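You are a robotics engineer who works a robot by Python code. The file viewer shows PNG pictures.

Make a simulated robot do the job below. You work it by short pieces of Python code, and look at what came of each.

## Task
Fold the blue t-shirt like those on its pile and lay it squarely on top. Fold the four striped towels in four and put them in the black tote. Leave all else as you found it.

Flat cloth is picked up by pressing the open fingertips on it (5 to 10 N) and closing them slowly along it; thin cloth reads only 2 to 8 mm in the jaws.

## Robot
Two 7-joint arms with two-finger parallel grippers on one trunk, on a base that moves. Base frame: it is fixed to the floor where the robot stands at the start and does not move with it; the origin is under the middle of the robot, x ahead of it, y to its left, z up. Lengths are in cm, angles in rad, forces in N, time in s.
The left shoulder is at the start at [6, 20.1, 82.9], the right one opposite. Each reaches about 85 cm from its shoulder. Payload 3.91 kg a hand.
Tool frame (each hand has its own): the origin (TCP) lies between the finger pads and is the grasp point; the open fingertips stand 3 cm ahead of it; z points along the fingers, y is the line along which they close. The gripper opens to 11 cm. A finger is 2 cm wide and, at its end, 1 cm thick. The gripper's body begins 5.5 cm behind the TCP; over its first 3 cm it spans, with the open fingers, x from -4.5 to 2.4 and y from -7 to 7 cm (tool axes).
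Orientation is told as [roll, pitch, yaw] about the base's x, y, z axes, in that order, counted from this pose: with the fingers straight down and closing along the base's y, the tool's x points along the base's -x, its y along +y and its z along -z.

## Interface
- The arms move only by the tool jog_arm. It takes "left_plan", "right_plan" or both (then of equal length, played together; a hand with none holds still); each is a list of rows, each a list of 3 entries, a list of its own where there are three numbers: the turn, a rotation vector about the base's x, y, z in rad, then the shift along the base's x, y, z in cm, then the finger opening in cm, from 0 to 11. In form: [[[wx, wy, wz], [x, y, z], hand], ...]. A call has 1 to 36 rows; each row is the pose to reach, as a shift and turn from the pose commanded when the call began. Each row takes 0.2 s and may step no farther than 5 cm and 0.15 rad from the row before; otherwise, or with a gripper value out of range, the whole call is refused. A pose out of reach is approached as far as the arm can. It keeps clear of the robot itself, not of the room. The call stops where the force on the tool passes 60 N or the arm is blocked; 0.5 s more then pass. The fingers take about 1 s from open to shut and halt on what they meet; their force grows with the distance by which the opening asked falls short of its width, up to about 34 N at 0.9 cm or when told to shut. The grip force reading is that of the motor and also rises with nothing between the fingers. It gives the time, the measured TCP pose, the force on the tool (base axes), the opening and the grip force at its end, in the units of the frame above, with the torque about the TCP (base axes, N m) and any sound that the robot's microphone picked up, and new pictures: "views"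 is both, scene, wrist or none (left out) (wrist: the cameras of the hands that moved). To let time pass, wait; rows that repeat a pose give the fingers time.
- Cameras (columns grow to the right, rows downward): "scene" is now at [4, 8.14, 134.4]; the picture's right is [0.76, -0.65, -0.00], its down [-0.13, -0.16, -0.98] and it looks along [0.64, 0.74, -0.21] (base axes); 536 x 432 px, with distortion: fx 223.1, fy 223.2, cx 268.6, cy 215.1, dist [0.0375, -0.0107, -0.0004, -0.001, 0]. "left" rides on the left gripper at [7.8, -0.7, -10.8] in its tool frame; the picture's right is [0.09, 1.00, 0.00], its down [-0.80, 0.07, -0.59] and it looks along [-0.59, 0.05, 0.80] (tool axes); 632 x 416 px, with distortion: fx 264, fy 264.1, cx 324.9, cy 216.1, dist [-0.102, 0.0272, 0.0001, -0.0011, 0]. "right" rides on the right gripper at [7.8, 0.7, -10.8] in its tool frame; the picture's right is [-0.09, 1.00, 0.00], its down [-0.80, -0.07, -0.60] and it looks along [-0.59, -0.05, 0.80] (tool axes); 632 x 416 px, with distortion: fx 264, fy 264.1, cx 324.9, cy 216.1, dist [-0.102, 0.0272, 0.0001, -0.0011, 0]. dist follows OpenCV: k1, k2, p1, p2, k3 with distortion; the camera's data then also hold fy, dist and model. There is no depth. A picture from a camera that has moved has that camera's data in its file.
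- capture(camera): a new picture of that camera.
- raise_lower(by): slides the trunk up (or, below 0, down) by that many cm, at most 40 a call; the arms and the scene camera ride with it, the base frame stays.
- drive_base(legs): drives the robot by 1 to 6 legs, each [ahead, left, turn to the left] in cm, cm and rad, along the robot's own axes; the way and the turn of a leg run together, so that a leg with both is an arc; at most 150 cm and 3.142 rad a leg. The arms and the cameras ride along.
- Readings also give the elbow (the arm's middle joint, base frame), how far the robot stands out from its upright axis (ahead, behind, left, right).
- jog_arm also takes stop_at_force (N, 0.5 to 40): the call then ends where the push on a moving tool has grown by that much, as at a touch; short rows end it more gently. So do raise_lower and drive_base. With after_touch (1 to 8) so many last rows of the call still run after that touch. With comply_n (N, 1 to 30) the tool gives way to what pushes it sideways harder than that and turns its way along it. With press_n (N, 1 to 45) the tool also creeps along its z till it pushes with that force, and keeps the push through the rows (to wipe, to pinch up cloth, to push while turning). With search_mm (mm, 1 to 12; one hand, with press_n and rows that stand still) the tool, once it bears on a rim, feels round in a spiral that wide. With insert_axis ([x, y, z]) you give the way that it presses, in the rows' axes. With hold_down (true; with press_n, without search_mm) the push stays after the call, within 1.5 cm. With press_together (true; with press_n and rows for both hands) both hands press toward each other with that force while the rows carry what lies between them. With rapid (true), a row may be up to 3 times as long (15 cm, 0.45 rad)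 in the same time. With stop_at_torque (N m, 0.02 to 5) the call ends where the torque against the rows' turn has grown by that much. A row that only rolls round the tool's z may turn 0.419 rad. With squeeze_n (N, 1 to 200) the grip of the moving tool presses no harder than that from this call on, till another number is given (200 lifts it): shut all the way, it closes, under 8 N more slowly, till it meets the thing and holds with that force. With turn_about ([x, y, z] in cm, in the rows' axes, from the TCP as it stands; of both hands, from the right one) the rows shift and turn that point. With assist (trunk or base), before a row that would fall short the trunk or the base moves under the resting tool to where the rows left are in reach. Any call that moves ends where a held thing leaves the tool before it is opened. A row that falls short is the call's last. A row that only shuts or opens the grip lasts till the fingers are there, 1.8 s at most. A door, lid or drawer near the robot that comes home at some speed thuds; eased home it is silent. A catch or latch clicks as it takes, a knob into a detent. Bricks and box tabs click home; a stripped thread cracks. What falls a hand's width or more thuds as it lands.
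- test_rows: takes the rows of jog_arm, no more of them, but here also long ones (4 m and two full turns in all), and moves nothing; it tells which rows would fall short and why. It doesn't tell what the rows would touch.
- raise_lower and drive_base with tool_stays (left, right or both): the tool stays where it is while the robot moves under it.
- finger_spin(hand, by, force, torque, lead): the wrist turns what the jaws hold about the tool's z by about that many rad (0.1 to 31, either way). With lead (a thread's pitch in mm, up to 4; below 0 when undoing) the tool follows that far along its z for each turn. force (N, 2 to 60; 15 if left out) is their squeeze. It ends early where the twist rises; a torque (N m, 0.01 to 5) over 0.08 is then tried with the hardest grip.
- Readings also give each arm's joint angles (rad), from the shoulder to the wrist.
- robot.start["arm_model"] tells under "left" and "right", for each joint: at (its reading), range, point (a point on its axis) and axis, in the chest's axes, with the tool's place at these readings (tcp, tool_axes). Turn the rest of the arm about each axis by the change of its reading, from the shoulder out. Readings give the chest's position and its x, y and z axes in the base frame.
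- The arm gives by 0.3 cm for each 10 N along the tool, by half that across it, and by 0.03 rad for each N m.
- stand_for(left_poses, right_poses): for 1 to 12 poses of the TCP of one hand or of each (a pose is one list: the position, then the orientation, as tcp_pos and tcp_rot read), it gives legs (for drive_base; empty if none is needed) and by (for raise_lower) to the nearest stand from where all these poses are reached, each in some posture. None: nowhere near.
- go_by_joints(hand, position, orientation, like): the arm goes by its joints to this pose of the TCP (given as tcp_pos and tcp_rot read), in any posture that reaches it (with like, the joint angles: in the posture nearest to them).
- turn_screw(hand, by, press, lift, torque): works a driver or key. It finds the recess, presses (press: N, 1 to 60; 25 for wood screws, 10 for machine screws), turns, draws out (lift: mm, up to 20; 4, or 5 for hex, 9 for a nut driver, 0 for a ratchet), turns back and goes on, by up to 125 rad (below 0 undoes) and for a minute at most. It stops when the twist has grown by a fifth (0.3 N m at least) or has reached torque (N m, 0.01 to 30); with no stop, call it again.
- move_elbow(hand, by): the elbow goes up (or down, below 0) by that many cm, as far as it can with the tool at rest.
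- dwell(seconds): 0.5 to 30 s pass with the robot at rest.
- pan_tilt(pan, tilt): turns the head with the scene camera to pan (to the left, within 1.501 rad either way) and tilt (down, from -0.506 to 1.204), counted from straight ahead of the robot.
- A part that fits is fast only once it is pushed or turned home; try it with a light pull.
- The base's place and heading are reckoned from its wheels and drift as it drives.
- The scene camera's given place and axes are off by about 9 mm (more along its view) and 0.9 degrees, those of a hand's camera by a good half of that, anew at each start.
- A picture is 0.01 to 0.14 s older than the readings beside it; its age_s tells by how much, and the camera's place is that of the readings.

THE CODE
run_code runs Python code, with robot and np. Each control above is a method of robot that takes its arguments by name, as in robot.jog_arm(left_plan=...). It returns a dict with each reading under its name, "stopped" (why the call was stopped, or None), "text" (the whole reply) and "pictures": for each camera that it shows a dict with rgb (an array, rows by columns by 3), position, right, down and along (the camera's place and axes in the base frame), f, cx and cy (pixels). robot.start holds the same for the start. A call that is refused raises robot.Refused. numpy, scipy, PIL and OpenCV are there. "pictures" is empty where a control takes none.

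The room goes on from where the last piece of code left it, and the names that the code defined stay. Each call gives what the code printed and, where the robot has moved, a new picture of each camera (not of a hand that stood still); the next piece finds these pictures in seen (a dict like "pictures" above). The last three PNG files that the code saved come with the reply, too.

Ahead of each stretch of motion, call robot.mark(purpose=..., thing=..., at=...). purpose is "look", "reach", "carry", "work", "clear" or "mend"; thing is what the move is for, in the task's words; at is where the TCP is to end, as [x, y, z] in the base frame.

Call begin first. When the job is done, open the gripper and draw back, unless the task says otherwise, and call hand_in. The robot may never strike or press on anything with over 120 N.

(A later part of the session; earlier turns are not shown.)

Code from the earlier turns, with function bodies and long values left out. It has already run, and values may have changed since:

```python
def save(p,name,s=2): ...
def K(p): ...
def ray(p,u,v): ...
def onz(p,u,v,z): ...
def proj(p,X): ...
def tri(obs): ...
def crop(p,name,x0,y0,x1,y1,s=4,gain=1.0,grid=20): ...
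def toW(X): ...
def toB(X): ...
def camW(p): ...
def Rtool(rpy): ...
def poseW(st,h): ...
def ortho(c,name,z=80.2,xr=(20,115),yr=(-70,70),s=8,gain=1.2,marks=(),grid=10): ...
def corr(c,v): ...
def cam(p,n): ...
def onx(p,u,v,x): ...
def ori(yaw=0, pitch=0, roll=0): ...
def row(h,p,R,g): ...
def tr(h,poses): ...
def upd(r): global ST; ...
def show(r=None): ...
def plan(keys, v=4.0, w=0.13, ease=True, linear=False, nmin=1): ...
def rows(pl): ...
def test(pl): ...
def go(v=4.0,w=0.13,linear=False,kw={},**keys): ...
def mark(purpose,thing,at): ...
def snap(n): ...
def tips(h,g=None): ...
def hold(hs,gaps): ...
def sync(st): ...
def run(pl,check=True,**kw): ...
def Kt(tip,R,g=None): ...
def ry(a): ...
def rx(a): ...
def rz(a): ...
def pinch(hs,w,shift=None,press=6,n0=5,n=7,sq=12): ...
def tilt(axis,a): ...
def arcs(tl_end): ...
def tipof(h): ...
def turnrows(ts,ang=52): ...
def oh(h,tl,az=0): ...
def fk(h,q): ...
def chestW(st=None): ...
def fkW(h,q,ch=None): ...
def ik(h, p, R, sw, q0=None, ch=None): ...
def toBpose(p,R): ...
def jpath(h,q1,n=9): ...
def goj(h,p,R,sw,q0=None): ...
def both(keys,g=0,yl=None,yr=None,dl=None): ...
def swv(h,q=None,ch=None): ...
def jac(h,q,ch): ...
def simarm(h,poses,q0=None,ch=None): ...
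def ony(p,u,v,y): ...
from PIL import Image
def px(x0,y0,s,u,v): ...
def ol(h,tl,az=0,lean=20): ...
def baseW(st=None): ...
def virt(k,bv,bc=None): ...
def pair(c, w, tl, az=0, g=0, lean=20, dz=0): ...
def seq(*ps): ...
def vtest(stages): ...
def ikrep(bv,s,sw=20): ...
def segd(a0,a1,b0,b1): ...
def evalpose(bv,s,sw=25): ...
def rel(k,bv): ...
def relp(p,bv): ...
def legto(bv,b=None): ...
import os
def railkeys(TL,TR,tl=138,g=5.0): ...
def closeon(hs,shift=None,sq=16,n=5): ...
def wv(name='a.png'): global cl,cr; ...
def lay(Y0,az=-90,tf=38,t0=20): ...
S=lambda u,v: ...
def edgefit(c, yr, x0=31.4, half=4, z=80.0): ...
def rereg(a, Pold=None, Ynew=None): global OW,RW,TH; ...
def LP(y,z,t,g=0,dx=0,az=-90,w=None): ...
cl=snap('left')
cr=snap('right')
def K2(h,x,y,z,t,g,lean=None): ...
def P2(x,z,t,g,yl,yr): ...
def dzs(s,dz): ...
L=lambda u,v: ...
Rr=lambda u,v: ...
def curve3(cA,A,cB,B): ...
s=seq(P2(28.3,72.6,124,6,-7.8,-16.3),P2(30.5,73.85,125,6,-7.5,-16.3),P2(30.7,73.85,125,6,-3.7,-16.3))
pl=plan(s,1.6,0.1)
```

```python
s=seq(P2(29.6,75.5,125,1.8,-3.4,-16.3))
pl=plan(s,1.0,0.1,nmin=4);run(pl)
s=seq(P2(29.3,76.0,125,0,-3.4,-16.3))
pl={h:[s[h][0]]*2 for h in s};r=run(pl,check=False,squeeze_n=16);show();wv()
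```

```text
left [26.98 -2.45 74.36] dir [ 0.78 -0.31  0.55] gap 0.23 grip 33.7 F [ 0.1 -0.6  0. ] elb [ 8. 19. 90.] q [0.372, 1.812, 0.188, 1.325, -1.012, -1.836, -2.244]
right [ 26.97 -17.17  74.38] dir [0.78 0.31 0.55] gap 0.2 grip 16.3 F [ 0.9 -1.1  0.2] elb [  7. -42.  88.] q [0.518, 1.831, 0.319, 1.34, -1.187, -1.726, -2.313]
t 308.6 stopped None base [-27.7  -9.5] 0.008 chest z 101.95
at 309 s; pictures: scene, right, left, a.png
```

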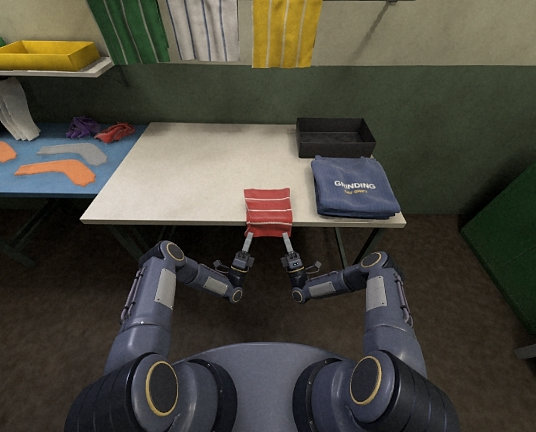

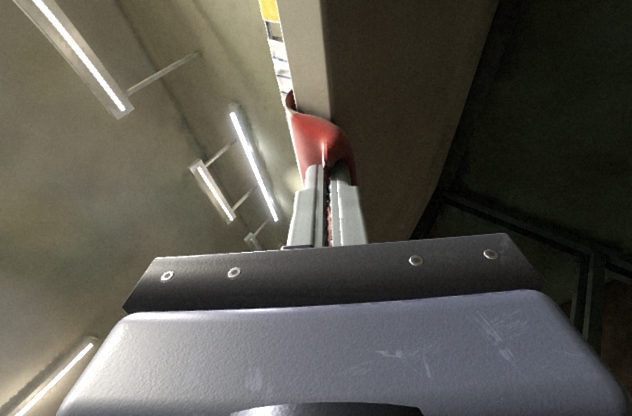

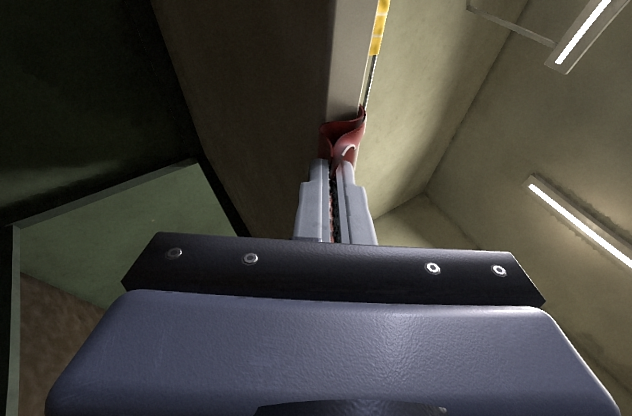

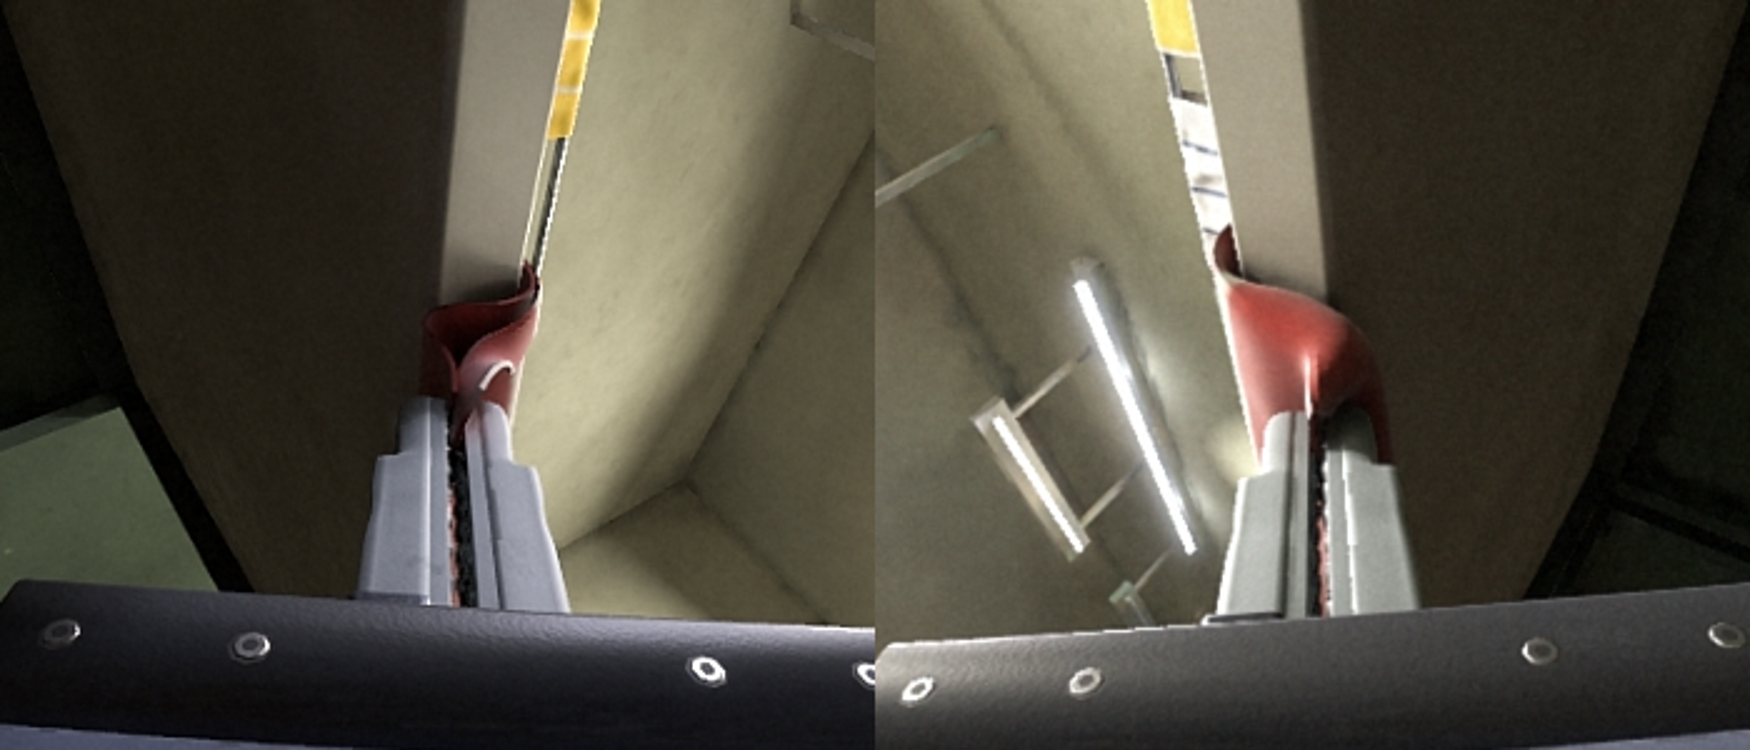

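```python
mark('work','red striped towel',[38,-9.8,85])
yl,yr=-3.3,-16.3
s=seq(P2(27.6,77.5,100,0,yl,yr),P2(26.2,79.5,65,0,yl,yr))
pl=plan(s,2.5,0.13);print(len(pl['left']),test(pl));run(pl)
r=upd(robot.raise_lower(by=9.5));show();wv()
cs=snap('scene');ortho(cs,'o.png',z=80.3,xr=(20,60),yr=(-30,10),s=20,grid=5);
```

```text
10 every row is in reach
left [23.59 -2.39 90.18] dir [ 0.86 -0.31 -0.4 ] gap 0.26 grip 17.7 F [-0.  -0.3 -0.1] elb [  6.  26. 121.] q [0.37, 1.147, 0.469, 2.14, -0.082, -1.072, -2.307]
right [ 23.64 -17.31  90.1 ] dir [ 0.86  0.31 -0.4 ] gap 0.2 grip 17.6 F [ 0.7 -0.2  0.2] elb [  6. -49. 117.] q [0.541, 1.216, 0.618, 2.152, -0.084, -1.063, -2.485]
t 312.9 stopped None base [-27.7  -9.5] 0.008 chest z 111.3
at 313 s; pictures: scene, right, left, a.png, o.png
```

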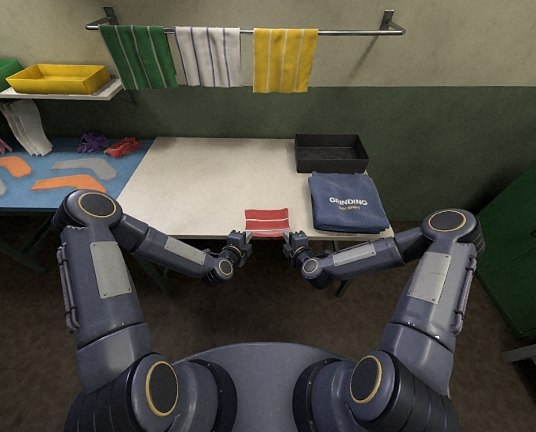

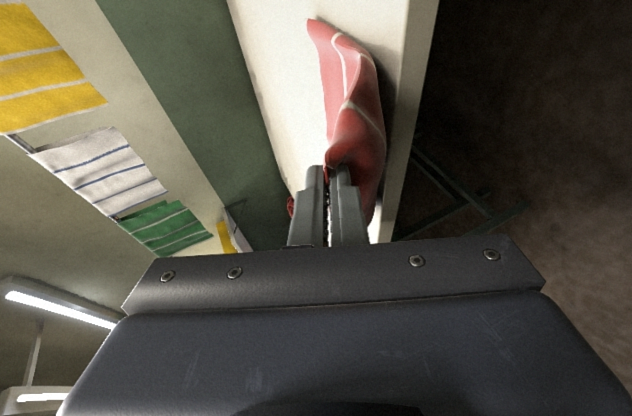

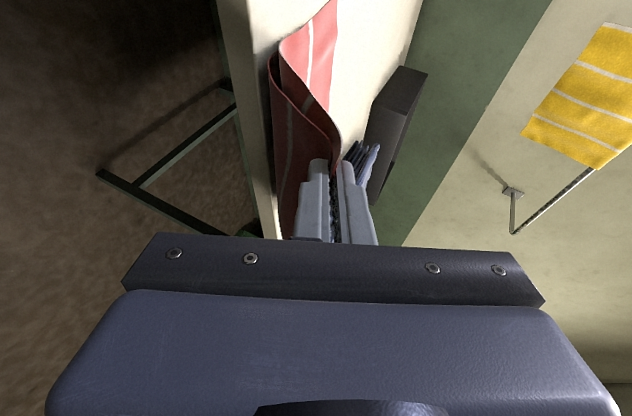

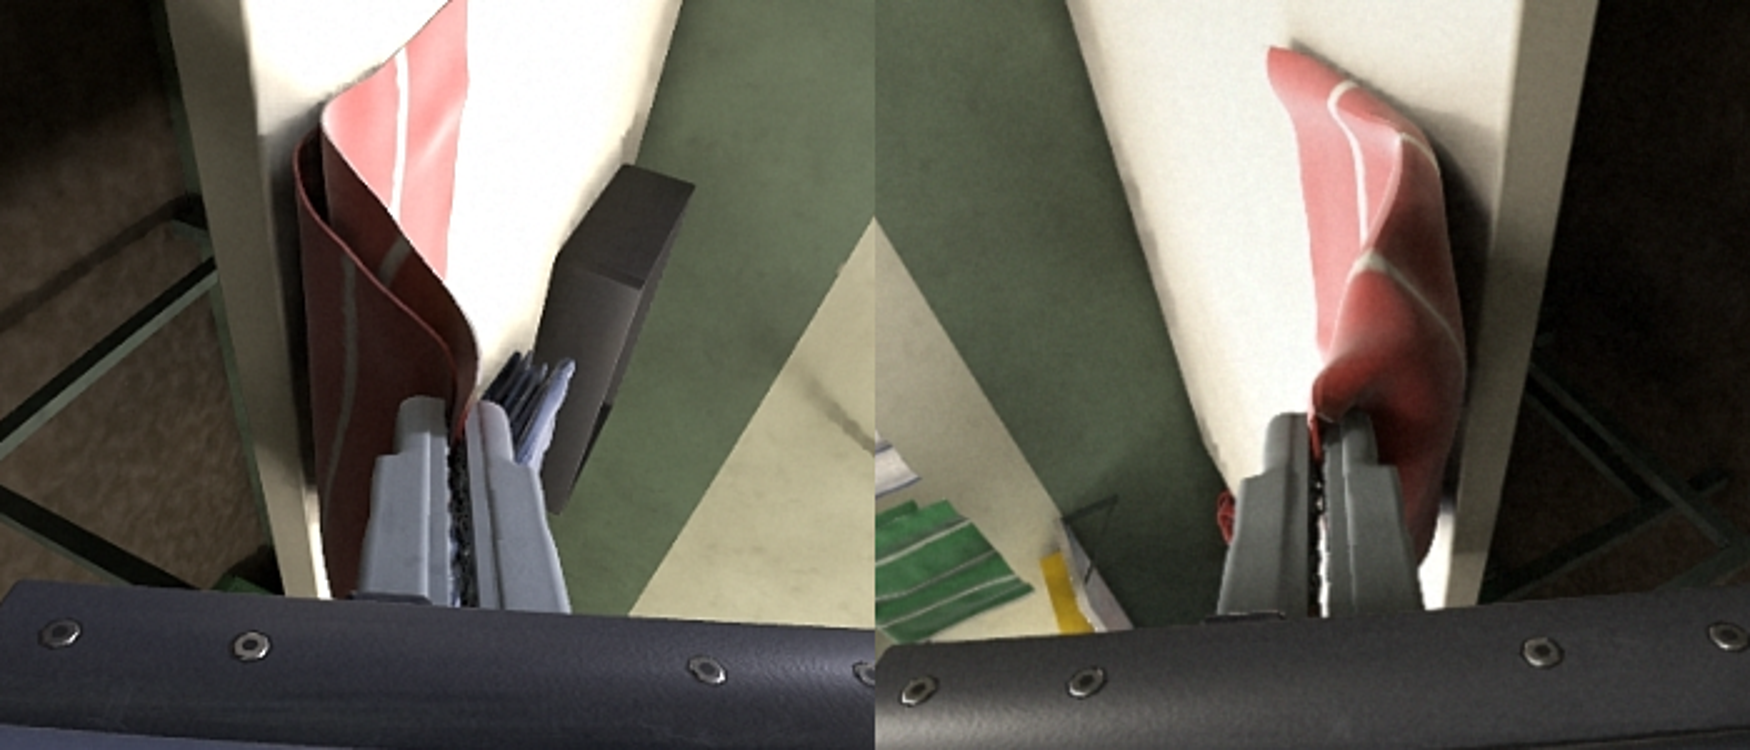

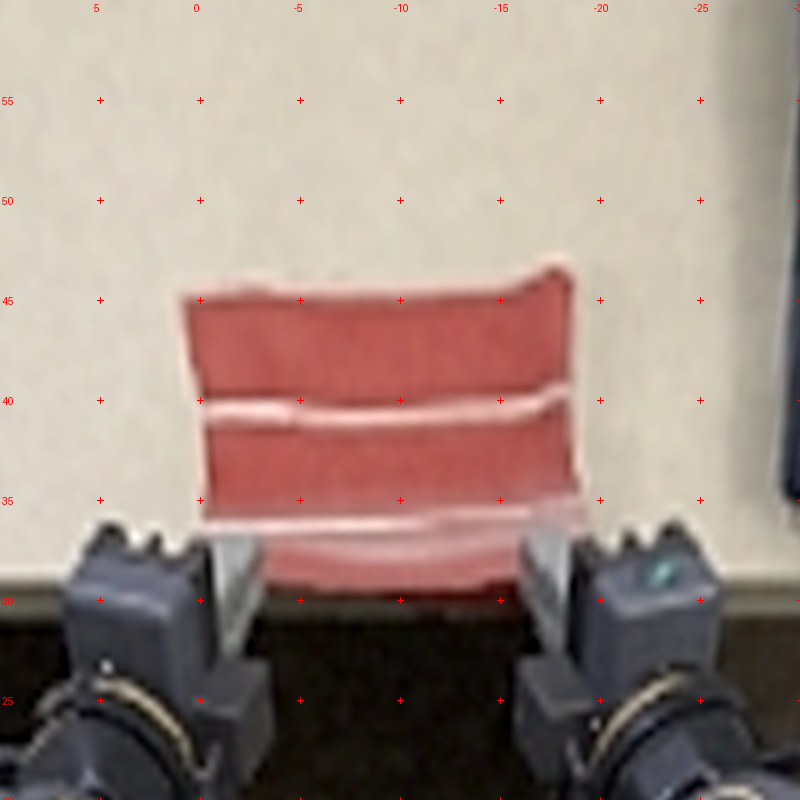

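```python
s=seq(P2(22.6,92.4,38,0,yl,yr),P2(25.5,93,22,0,yl,yr),P2(29,92.2,8,0,yl,yr))
pl=plan(s,2.0,0.12);print(len(pl['left']),test(pl));run(pl);show();wv()
cs=snap('scene');ortho(cs,'o.png',z=80.3,xr=(20,60),yr=(-30,10),s=20,grid=5);
```

```text
10 every row is in reach
left [28.62 -2.36 95.03] dir [ 0.14 -0.31 -0.94] gap 0.26 grip 17.9 F [-0.1 -0.2 -0.1] elb [  1.   0. 134.] q [-0.651, 1.038, -0.824, 1.473, 0.871, 0.867, -2.028]
right [ 28.6  -17.2   95.16] dir [ 0.14  0.31 -0.94] gap 0.2 grip 16.9 F [ 0.1  0.4 -0.2] elb [  2. -25. 135.] q [-0.478, 0.915, -0.538, 1.491, 0.55, 0.745, -1.843]
t 316.7 stopped None base [-27.7  -9.5] 0.008 chest z 111.4
at 317 s; pictures: scene, right, left, a.png, o.png
```

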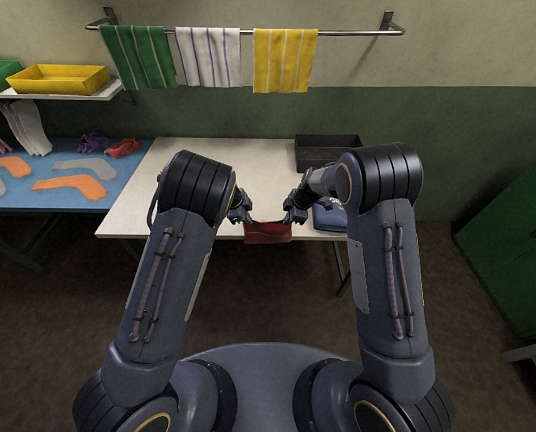

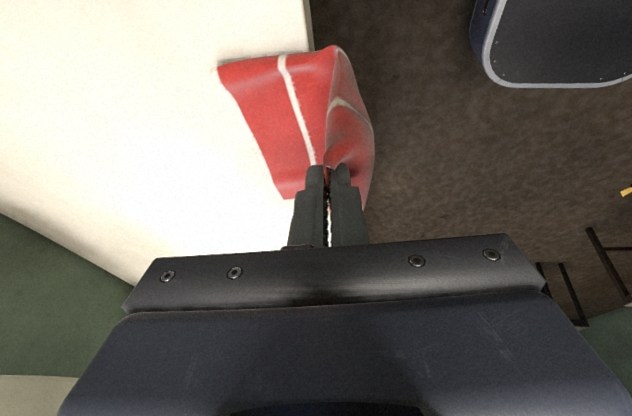

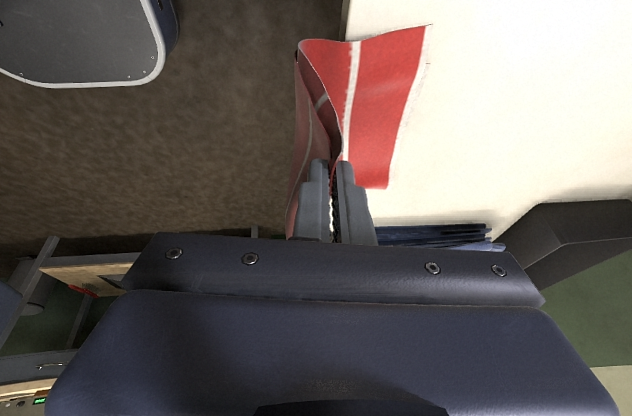

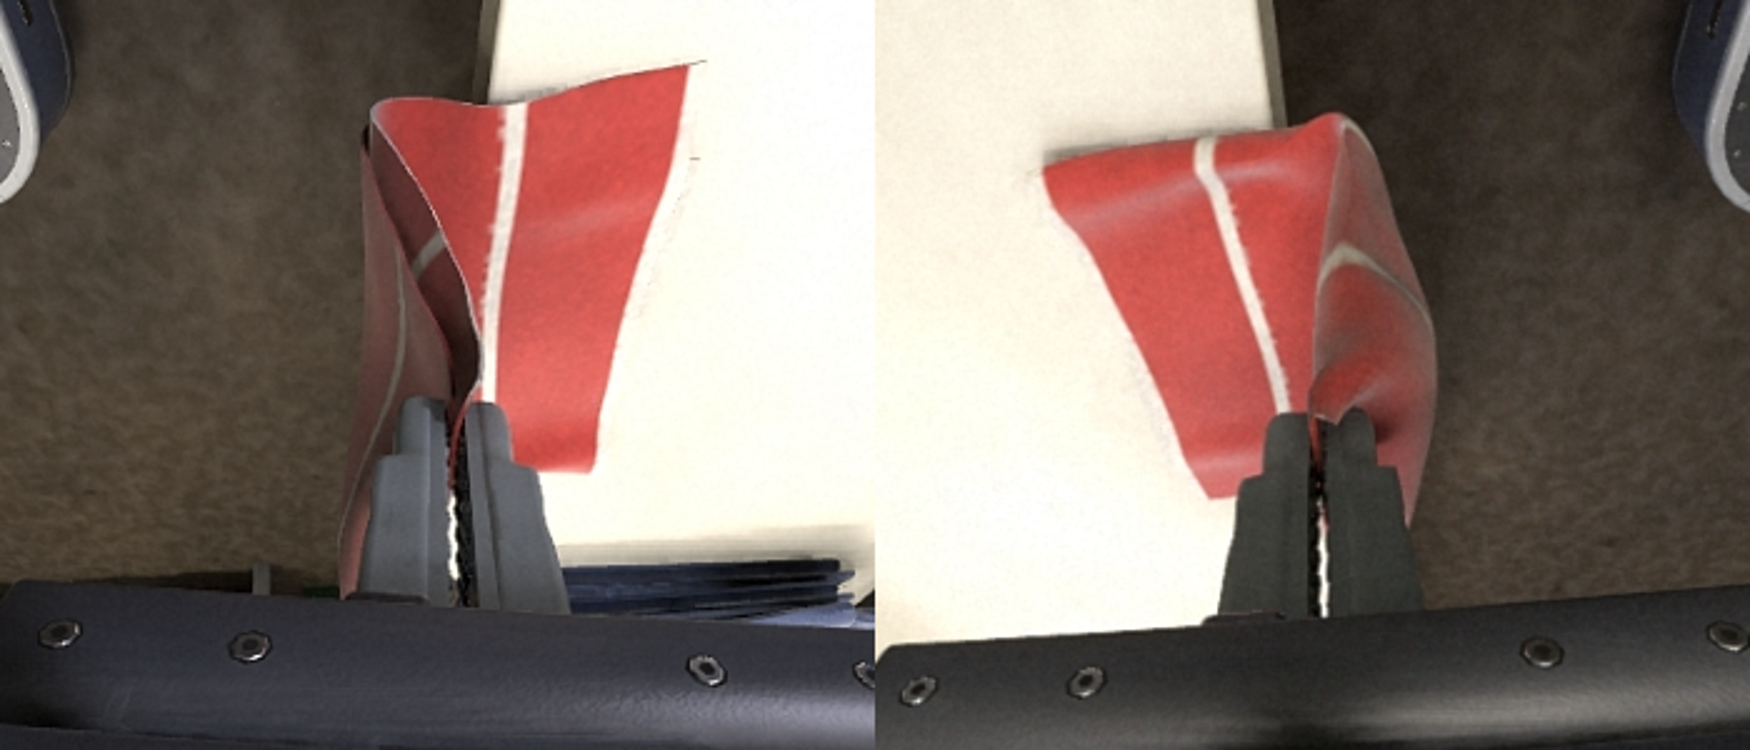

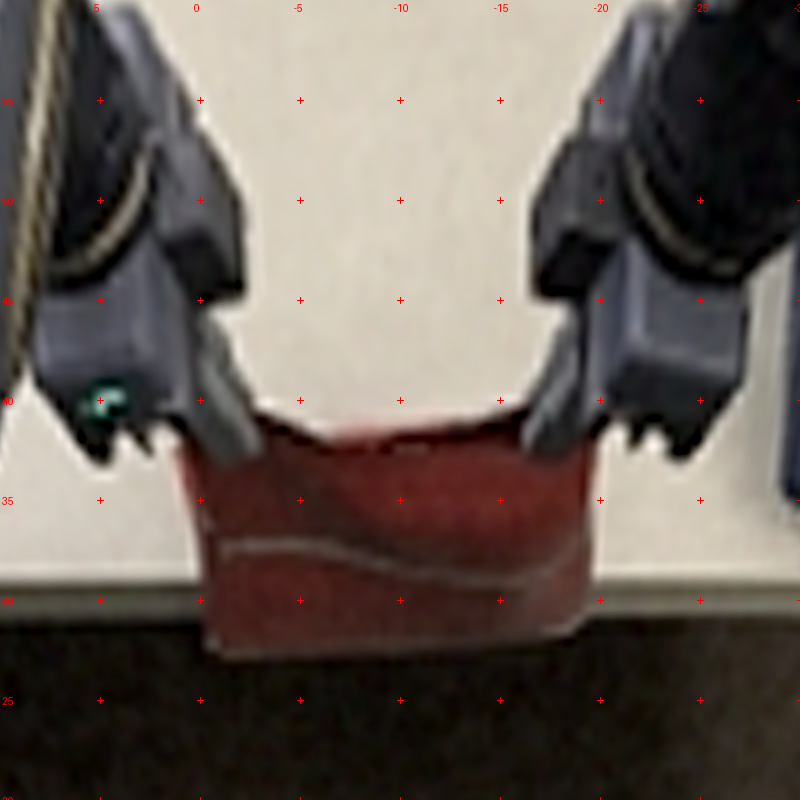

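```python
def ortho2(name,z=80.4,xr=(22,50),yr=(-26,6),s=25,grid=5,cams=None):
    ims=[]
    for c in cams or (cl,cr):
        ortho(c,'tmp.png',z=z,xr=xr,yr=yr,s=s,grid=grid,gain=1.0);ims.append(np.array(Image.open('tmp.png')))
    os.remove('tmp.png');Image.fromarray(np.hstack(ims)).save(name)
ortho2('o.png')
L=lambda u,v:(cl,*px(150,0,2.5,u,v));Rr=lambda u,v:(cr,*px(150,0,2.5,u-875,v))
print(tri([L(689,66),Rr(1211,497)]),tri([L(594,471),Rr(1043,168)]))
```

```text
(array([38.25689827,  1.18280835, 79.97307772]), [0.1284680854121582, 0.12846808541217455]) (array([ 40.13371229, -18.22650511,  80.70929008]), [0.10193040843111817, 0.10193040843112094])
at 317 s; pictures: o.png
```

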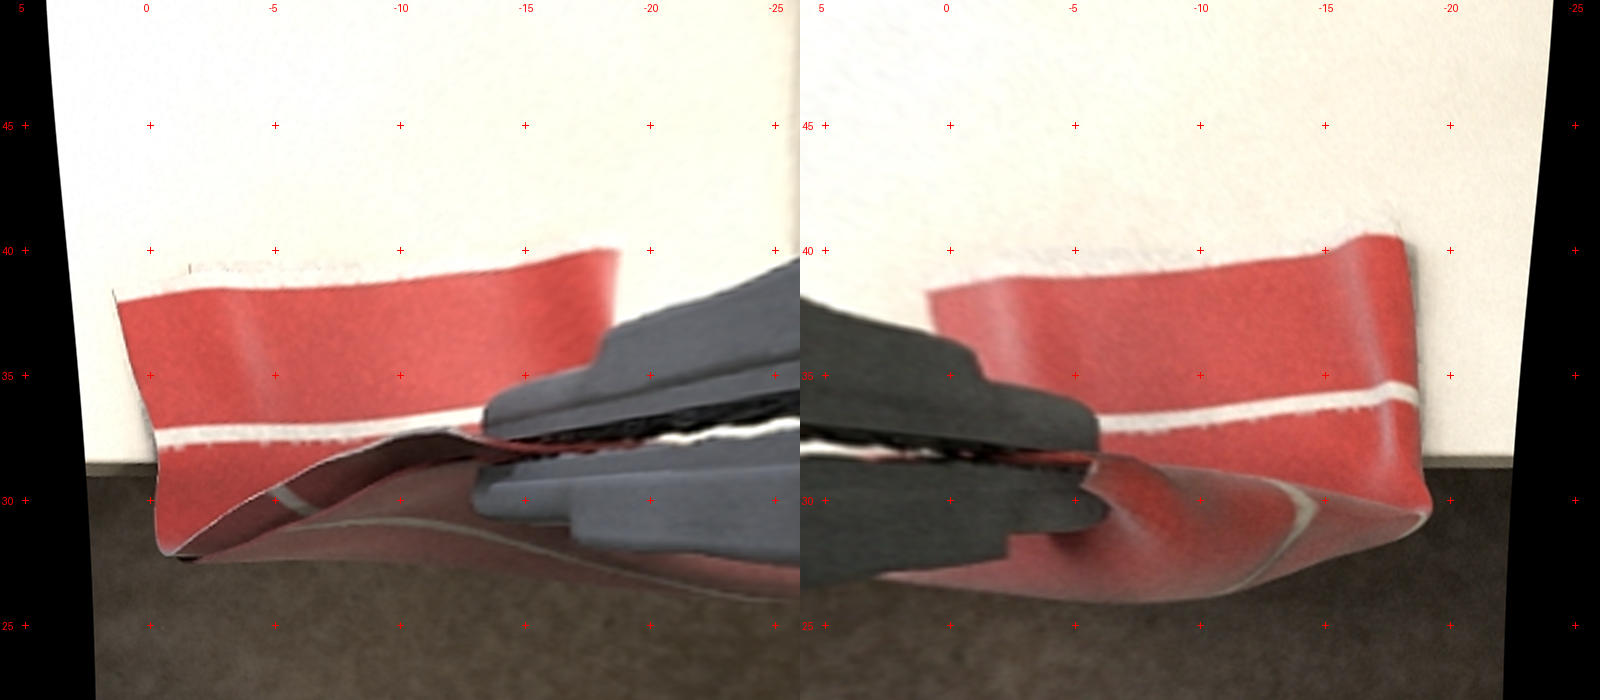

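```python
r=upd(robot.drive_base(legs=[[15,0,0]],tool_stays='both'));show()
def P3(x,z,t,g,dxr=0): return dict(left=K2('left',x,yl,z,t,g),right=K2('right',x+dxr,yr,z,t,g))
s=seq(P3(32,90.8,-10,0,0.6),P3(35,87,-27,0,1.4),P3(36.4,83.4,-40,0,1.7))
pl=plan(s,2.0,0.12);print(len(pl['left']),test(pl));run(pl);show();wv()
ortho2('o.png')
```

```text
left [29.1  -2.41 95.09] dir [ 0.13 -0.31 -0.94] gap 0.26 grip 18.1 F [ 0.2 -0.1 -0.2] elb [  9.   2. 140.] q [-0.862, 0.77, -0.803, 2.054, 0.946, 0.578, -2.197]
right [ 29.09 -17.21  95.11] dir [ 0.14  0.31 -0.94] gap 0.2 grip 17.0 F [ 0.2  0.  -0.2] elb [ 10. -28. 141.] q [-0.607, 0.632, -0.503, 2.075, 0.578, 0.422, -1.918]
t 320.5 stopped None base [-12.7  -9.5] 0.006 chest z 111.35
10 every row is in reach
left [38.21 -2.38 85.62] dir [-0.61 -0.31 -0.73] gap 0.26 grip 18.5 F [-0.3 -0.2 -0.3] elb [ 25.   2. 119.] q [-0.339, 1.461, -0.716, 0.901, 0.716, 1.67, -1.618]
right [ 39.87 -17.19  85.6 ] dir [-0.61  0.31 -0.73] gap 0.2 grip 16.9 F [-0.1  0.1 -0.4] elb [ 26. -24. 118.] q [-0.209, 1.428, -0.487, 0.812, 0.499, 1.653, -1.511]
t 323.0 stopped None base [-12.7  -9.5] 0.006 chest z 111.36
at 323 s; pictures: scene, right, left, a.png, o.png
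```

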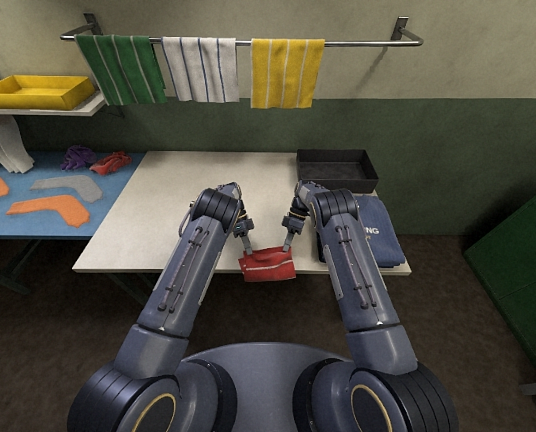

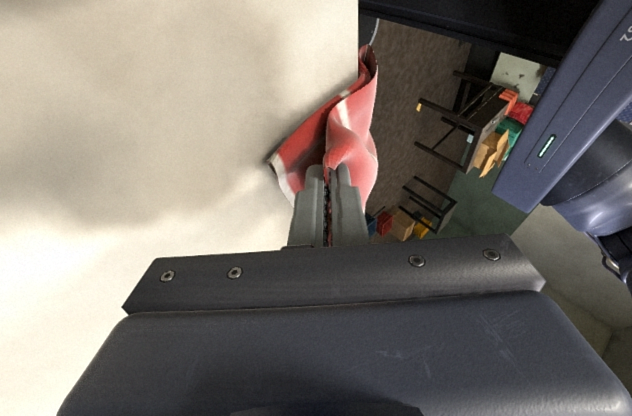

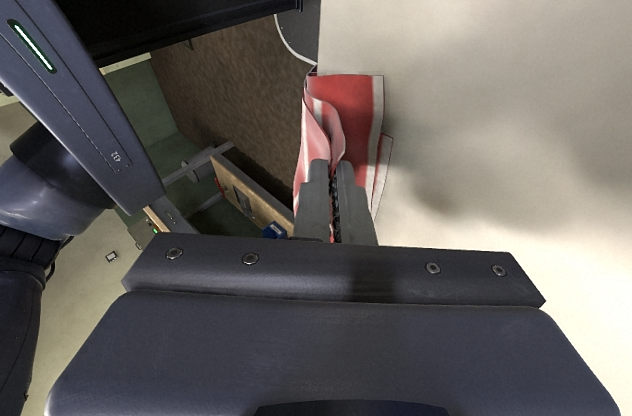

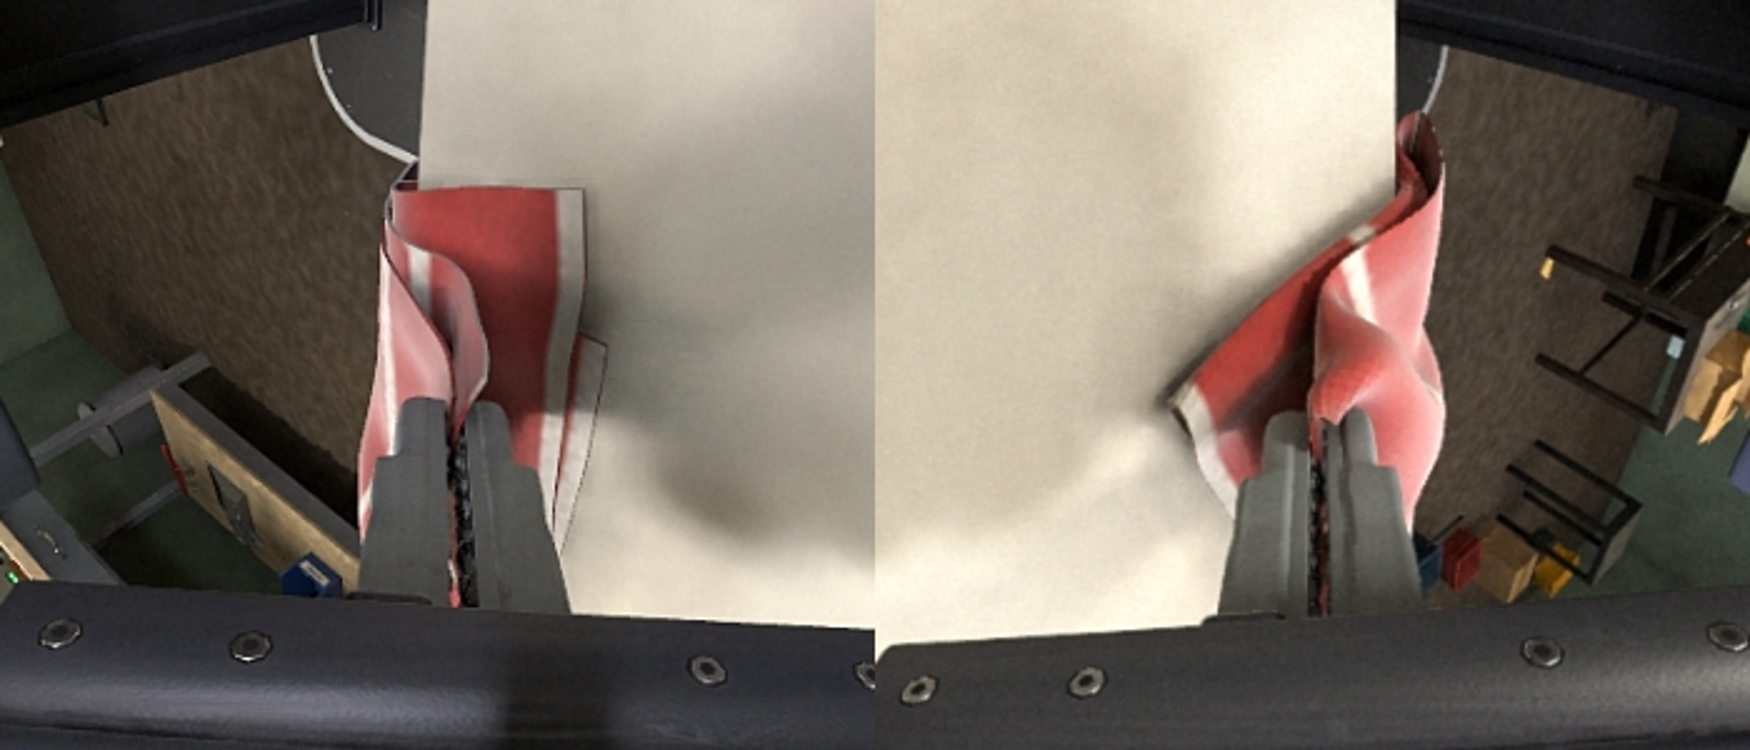

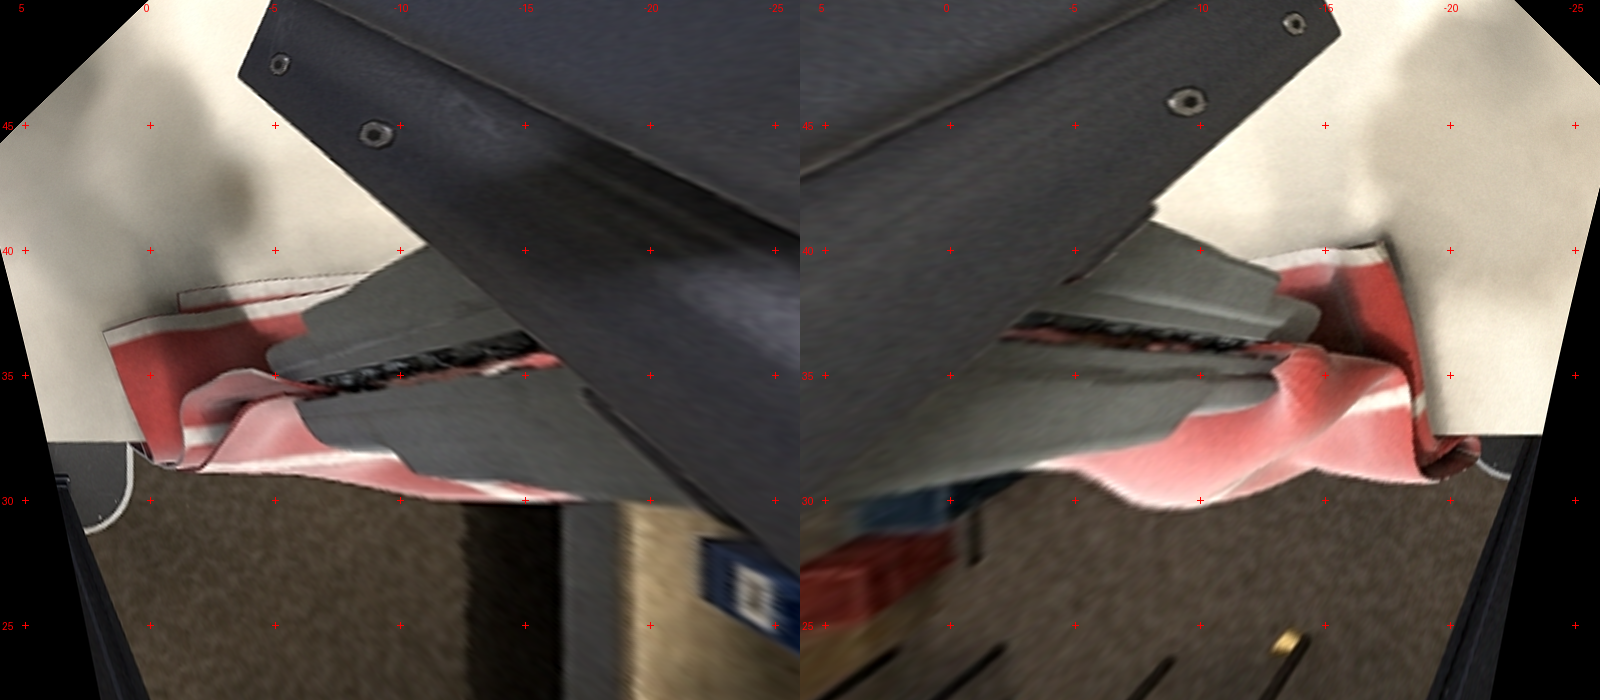

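```python
mark('mend','red striped towel',[28,-9.8,107])
s=seq(P3(36,90,-20,0,1.0),P3(38,99,0,0,0.3),P3(40,105,12,0,0))
pl=plan(s,3.0,0.13);print(len(pl['left']),test(pl));run(pl)
r=upd(robot.drive_base(legs=[[-12.3,0,0]]));show();wv()
cs=snap('scene');crop(cs,'b.png',220,170,320,270,8,gain=1.3)
print(edgefit(cs,(-25,55)),edgefit(cl,(-25,15)),edgefit(cr,(-28,10)))
```

```text
10 every row is in reach
left [ 27.21  -2.41 107.63] dir [ 0.19 -0.31 -0.93] gap 0.26 grip 17.9 F [ 0.1 -0.  -0.1] elb [ -5.   2. 141.] q [-0.92, 0.752, -0.99, 1.602, 0.693, 0.963, -1.88]
right [ 27.14 -17.32 107.62] dir [ 0.19  0.31 -0.93] gap 0.2 grip 17.1 F [ 0.3  0.1 -0.4] elb [ -4. -27. 142.] q [-0.71, 0.597, -0.656, 1.625, 0.382, 0.855, -1.686]
t 327.7 stopped None base [-24.9  -9.6] 0.012 chest z 111.3
(array([1.60000e-03, 3.14523e+01]), 27, 0.04) (array([-0.3091, 29.9182]), 10, 0.2) (array([4.60000e-03, 3.42994e+01]), 21, 0.2)
at 329 s; pictures: scene, right, left, a.png, b.png
```

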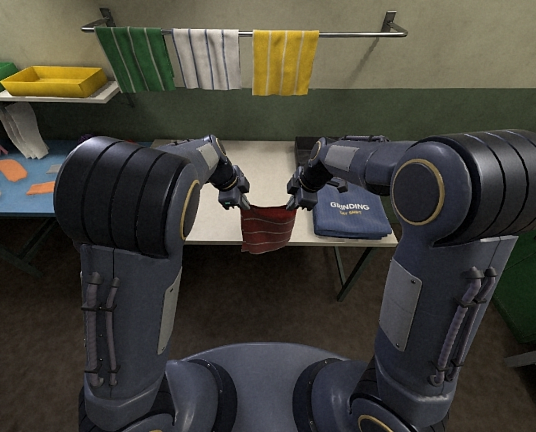

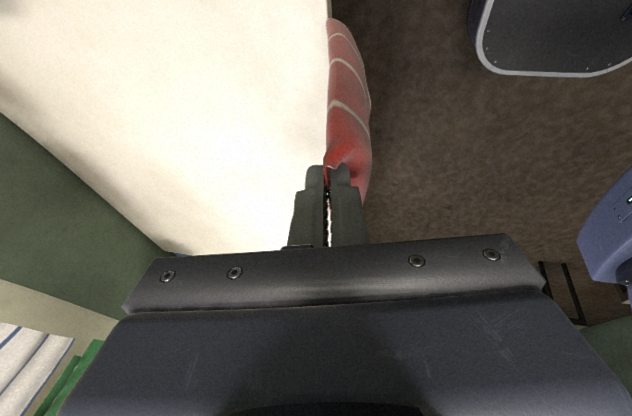

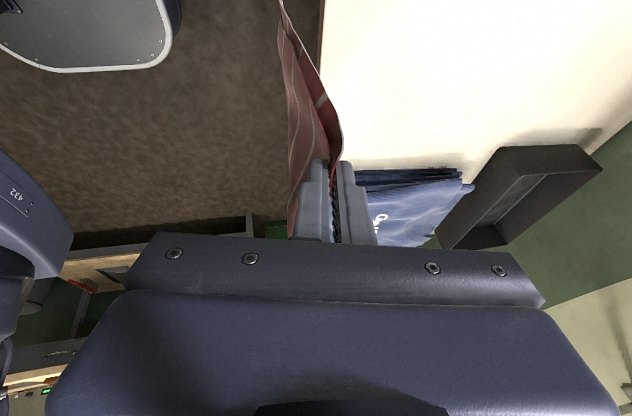

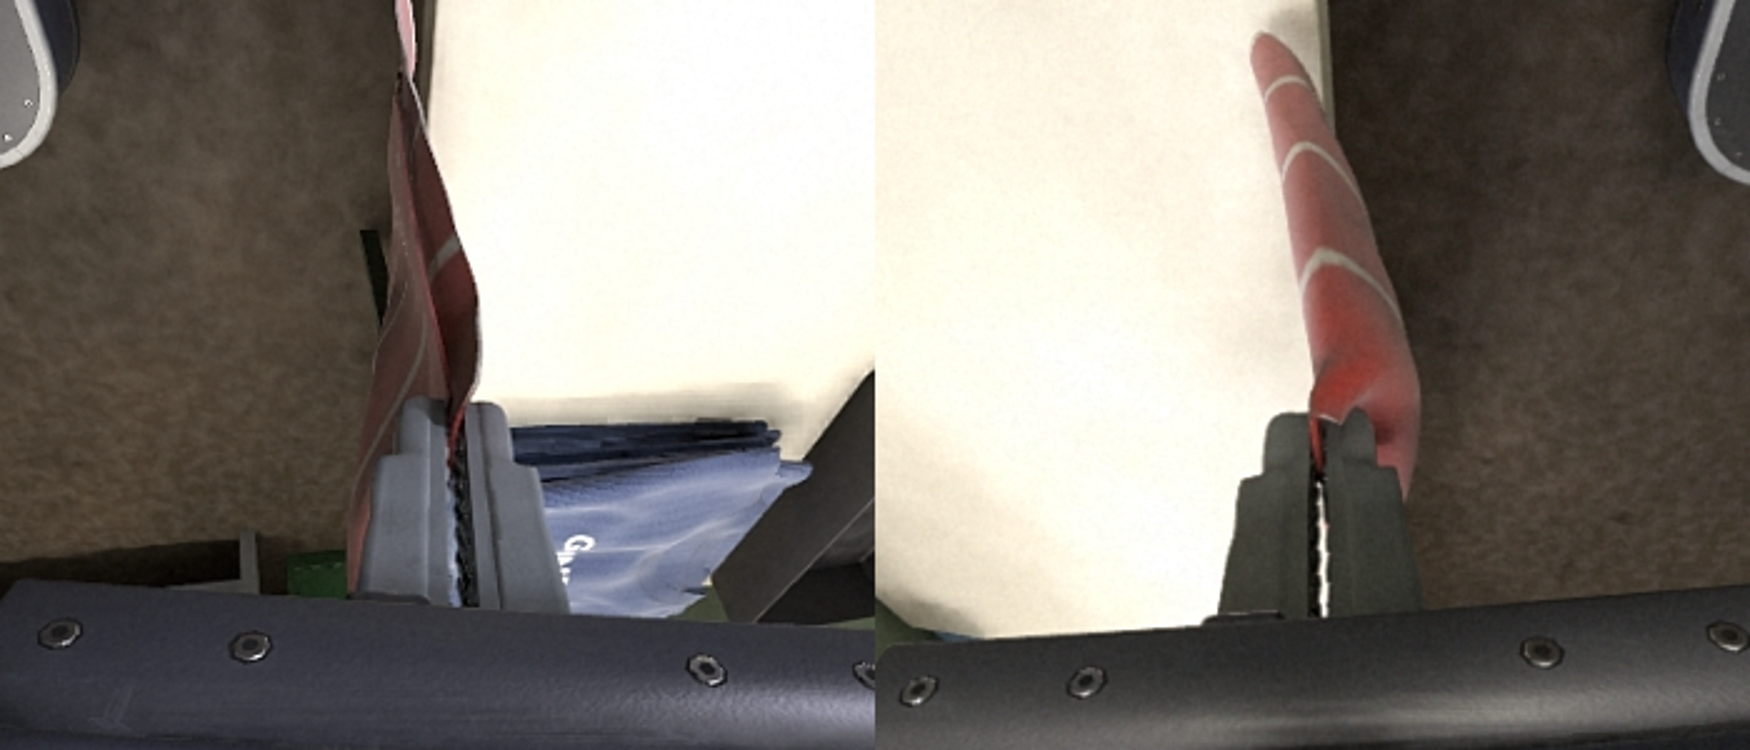

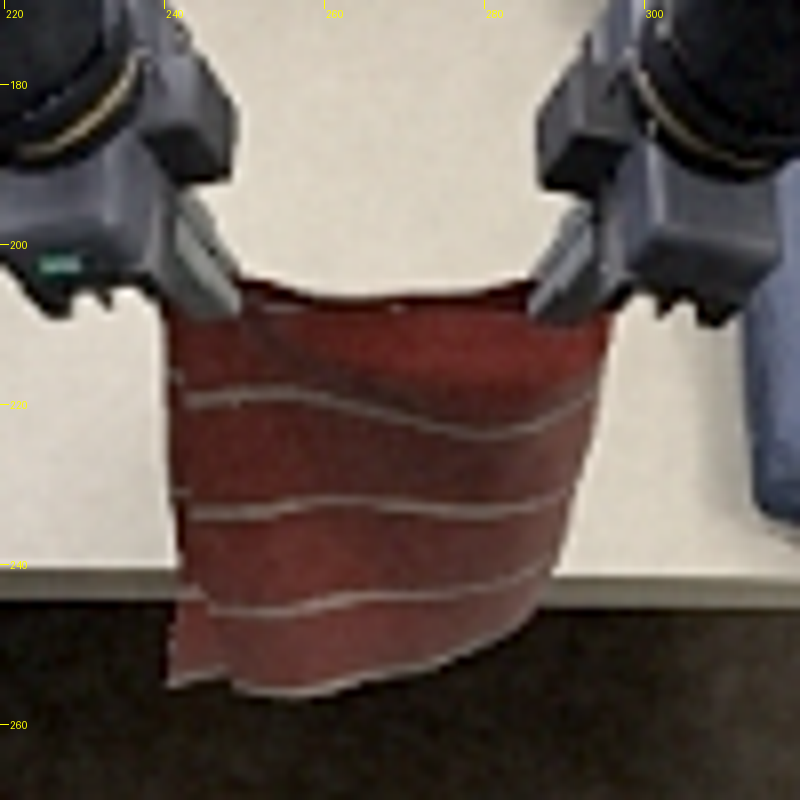

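```python
mark('work','red striped towel',[46,-9.8,90.5])
s=seq(P3(26,100,14,0),P3(33,96.5,15,0),P3(41,91.5,18,0),P3(47,88,22,0))
pl=plan(s,2.4,0.12);print(len(pl['left']),test(pl));run(pl);show();wv()
cs=snap('scene');ortho2('o.png',xr=(22,52),cams=(cs,cl,cr),s=20)
```

```text
14 every row is in reach
left [45.68 -2.39 90.71] dir [ 0.36 -0.31 -0.88] gap 0.26 grip 17.8 F [-0.2 -0.2 -0.2] elb [ 11.   2. 124.] q [-0.403, 1.299, -0.724, 0.965, 0.908, 0.761, -2.025]
right [ 45.67 -17.23  90.73] dir [ 0.36  0.31 -0.88] gap 0.2 grip 17.4 F [-0.  -0.1 -0.1] elb [ 12. -26. 125.] q [-0.274, 1.208, -0.435, 0.993, 0.538, 0.656, -1.883]
t 332.1 stopped None base [-24.9  -9.6] 0.012 chest z 111.31
at 333 s; pictures: scene, right, left, a.png, o.png
```

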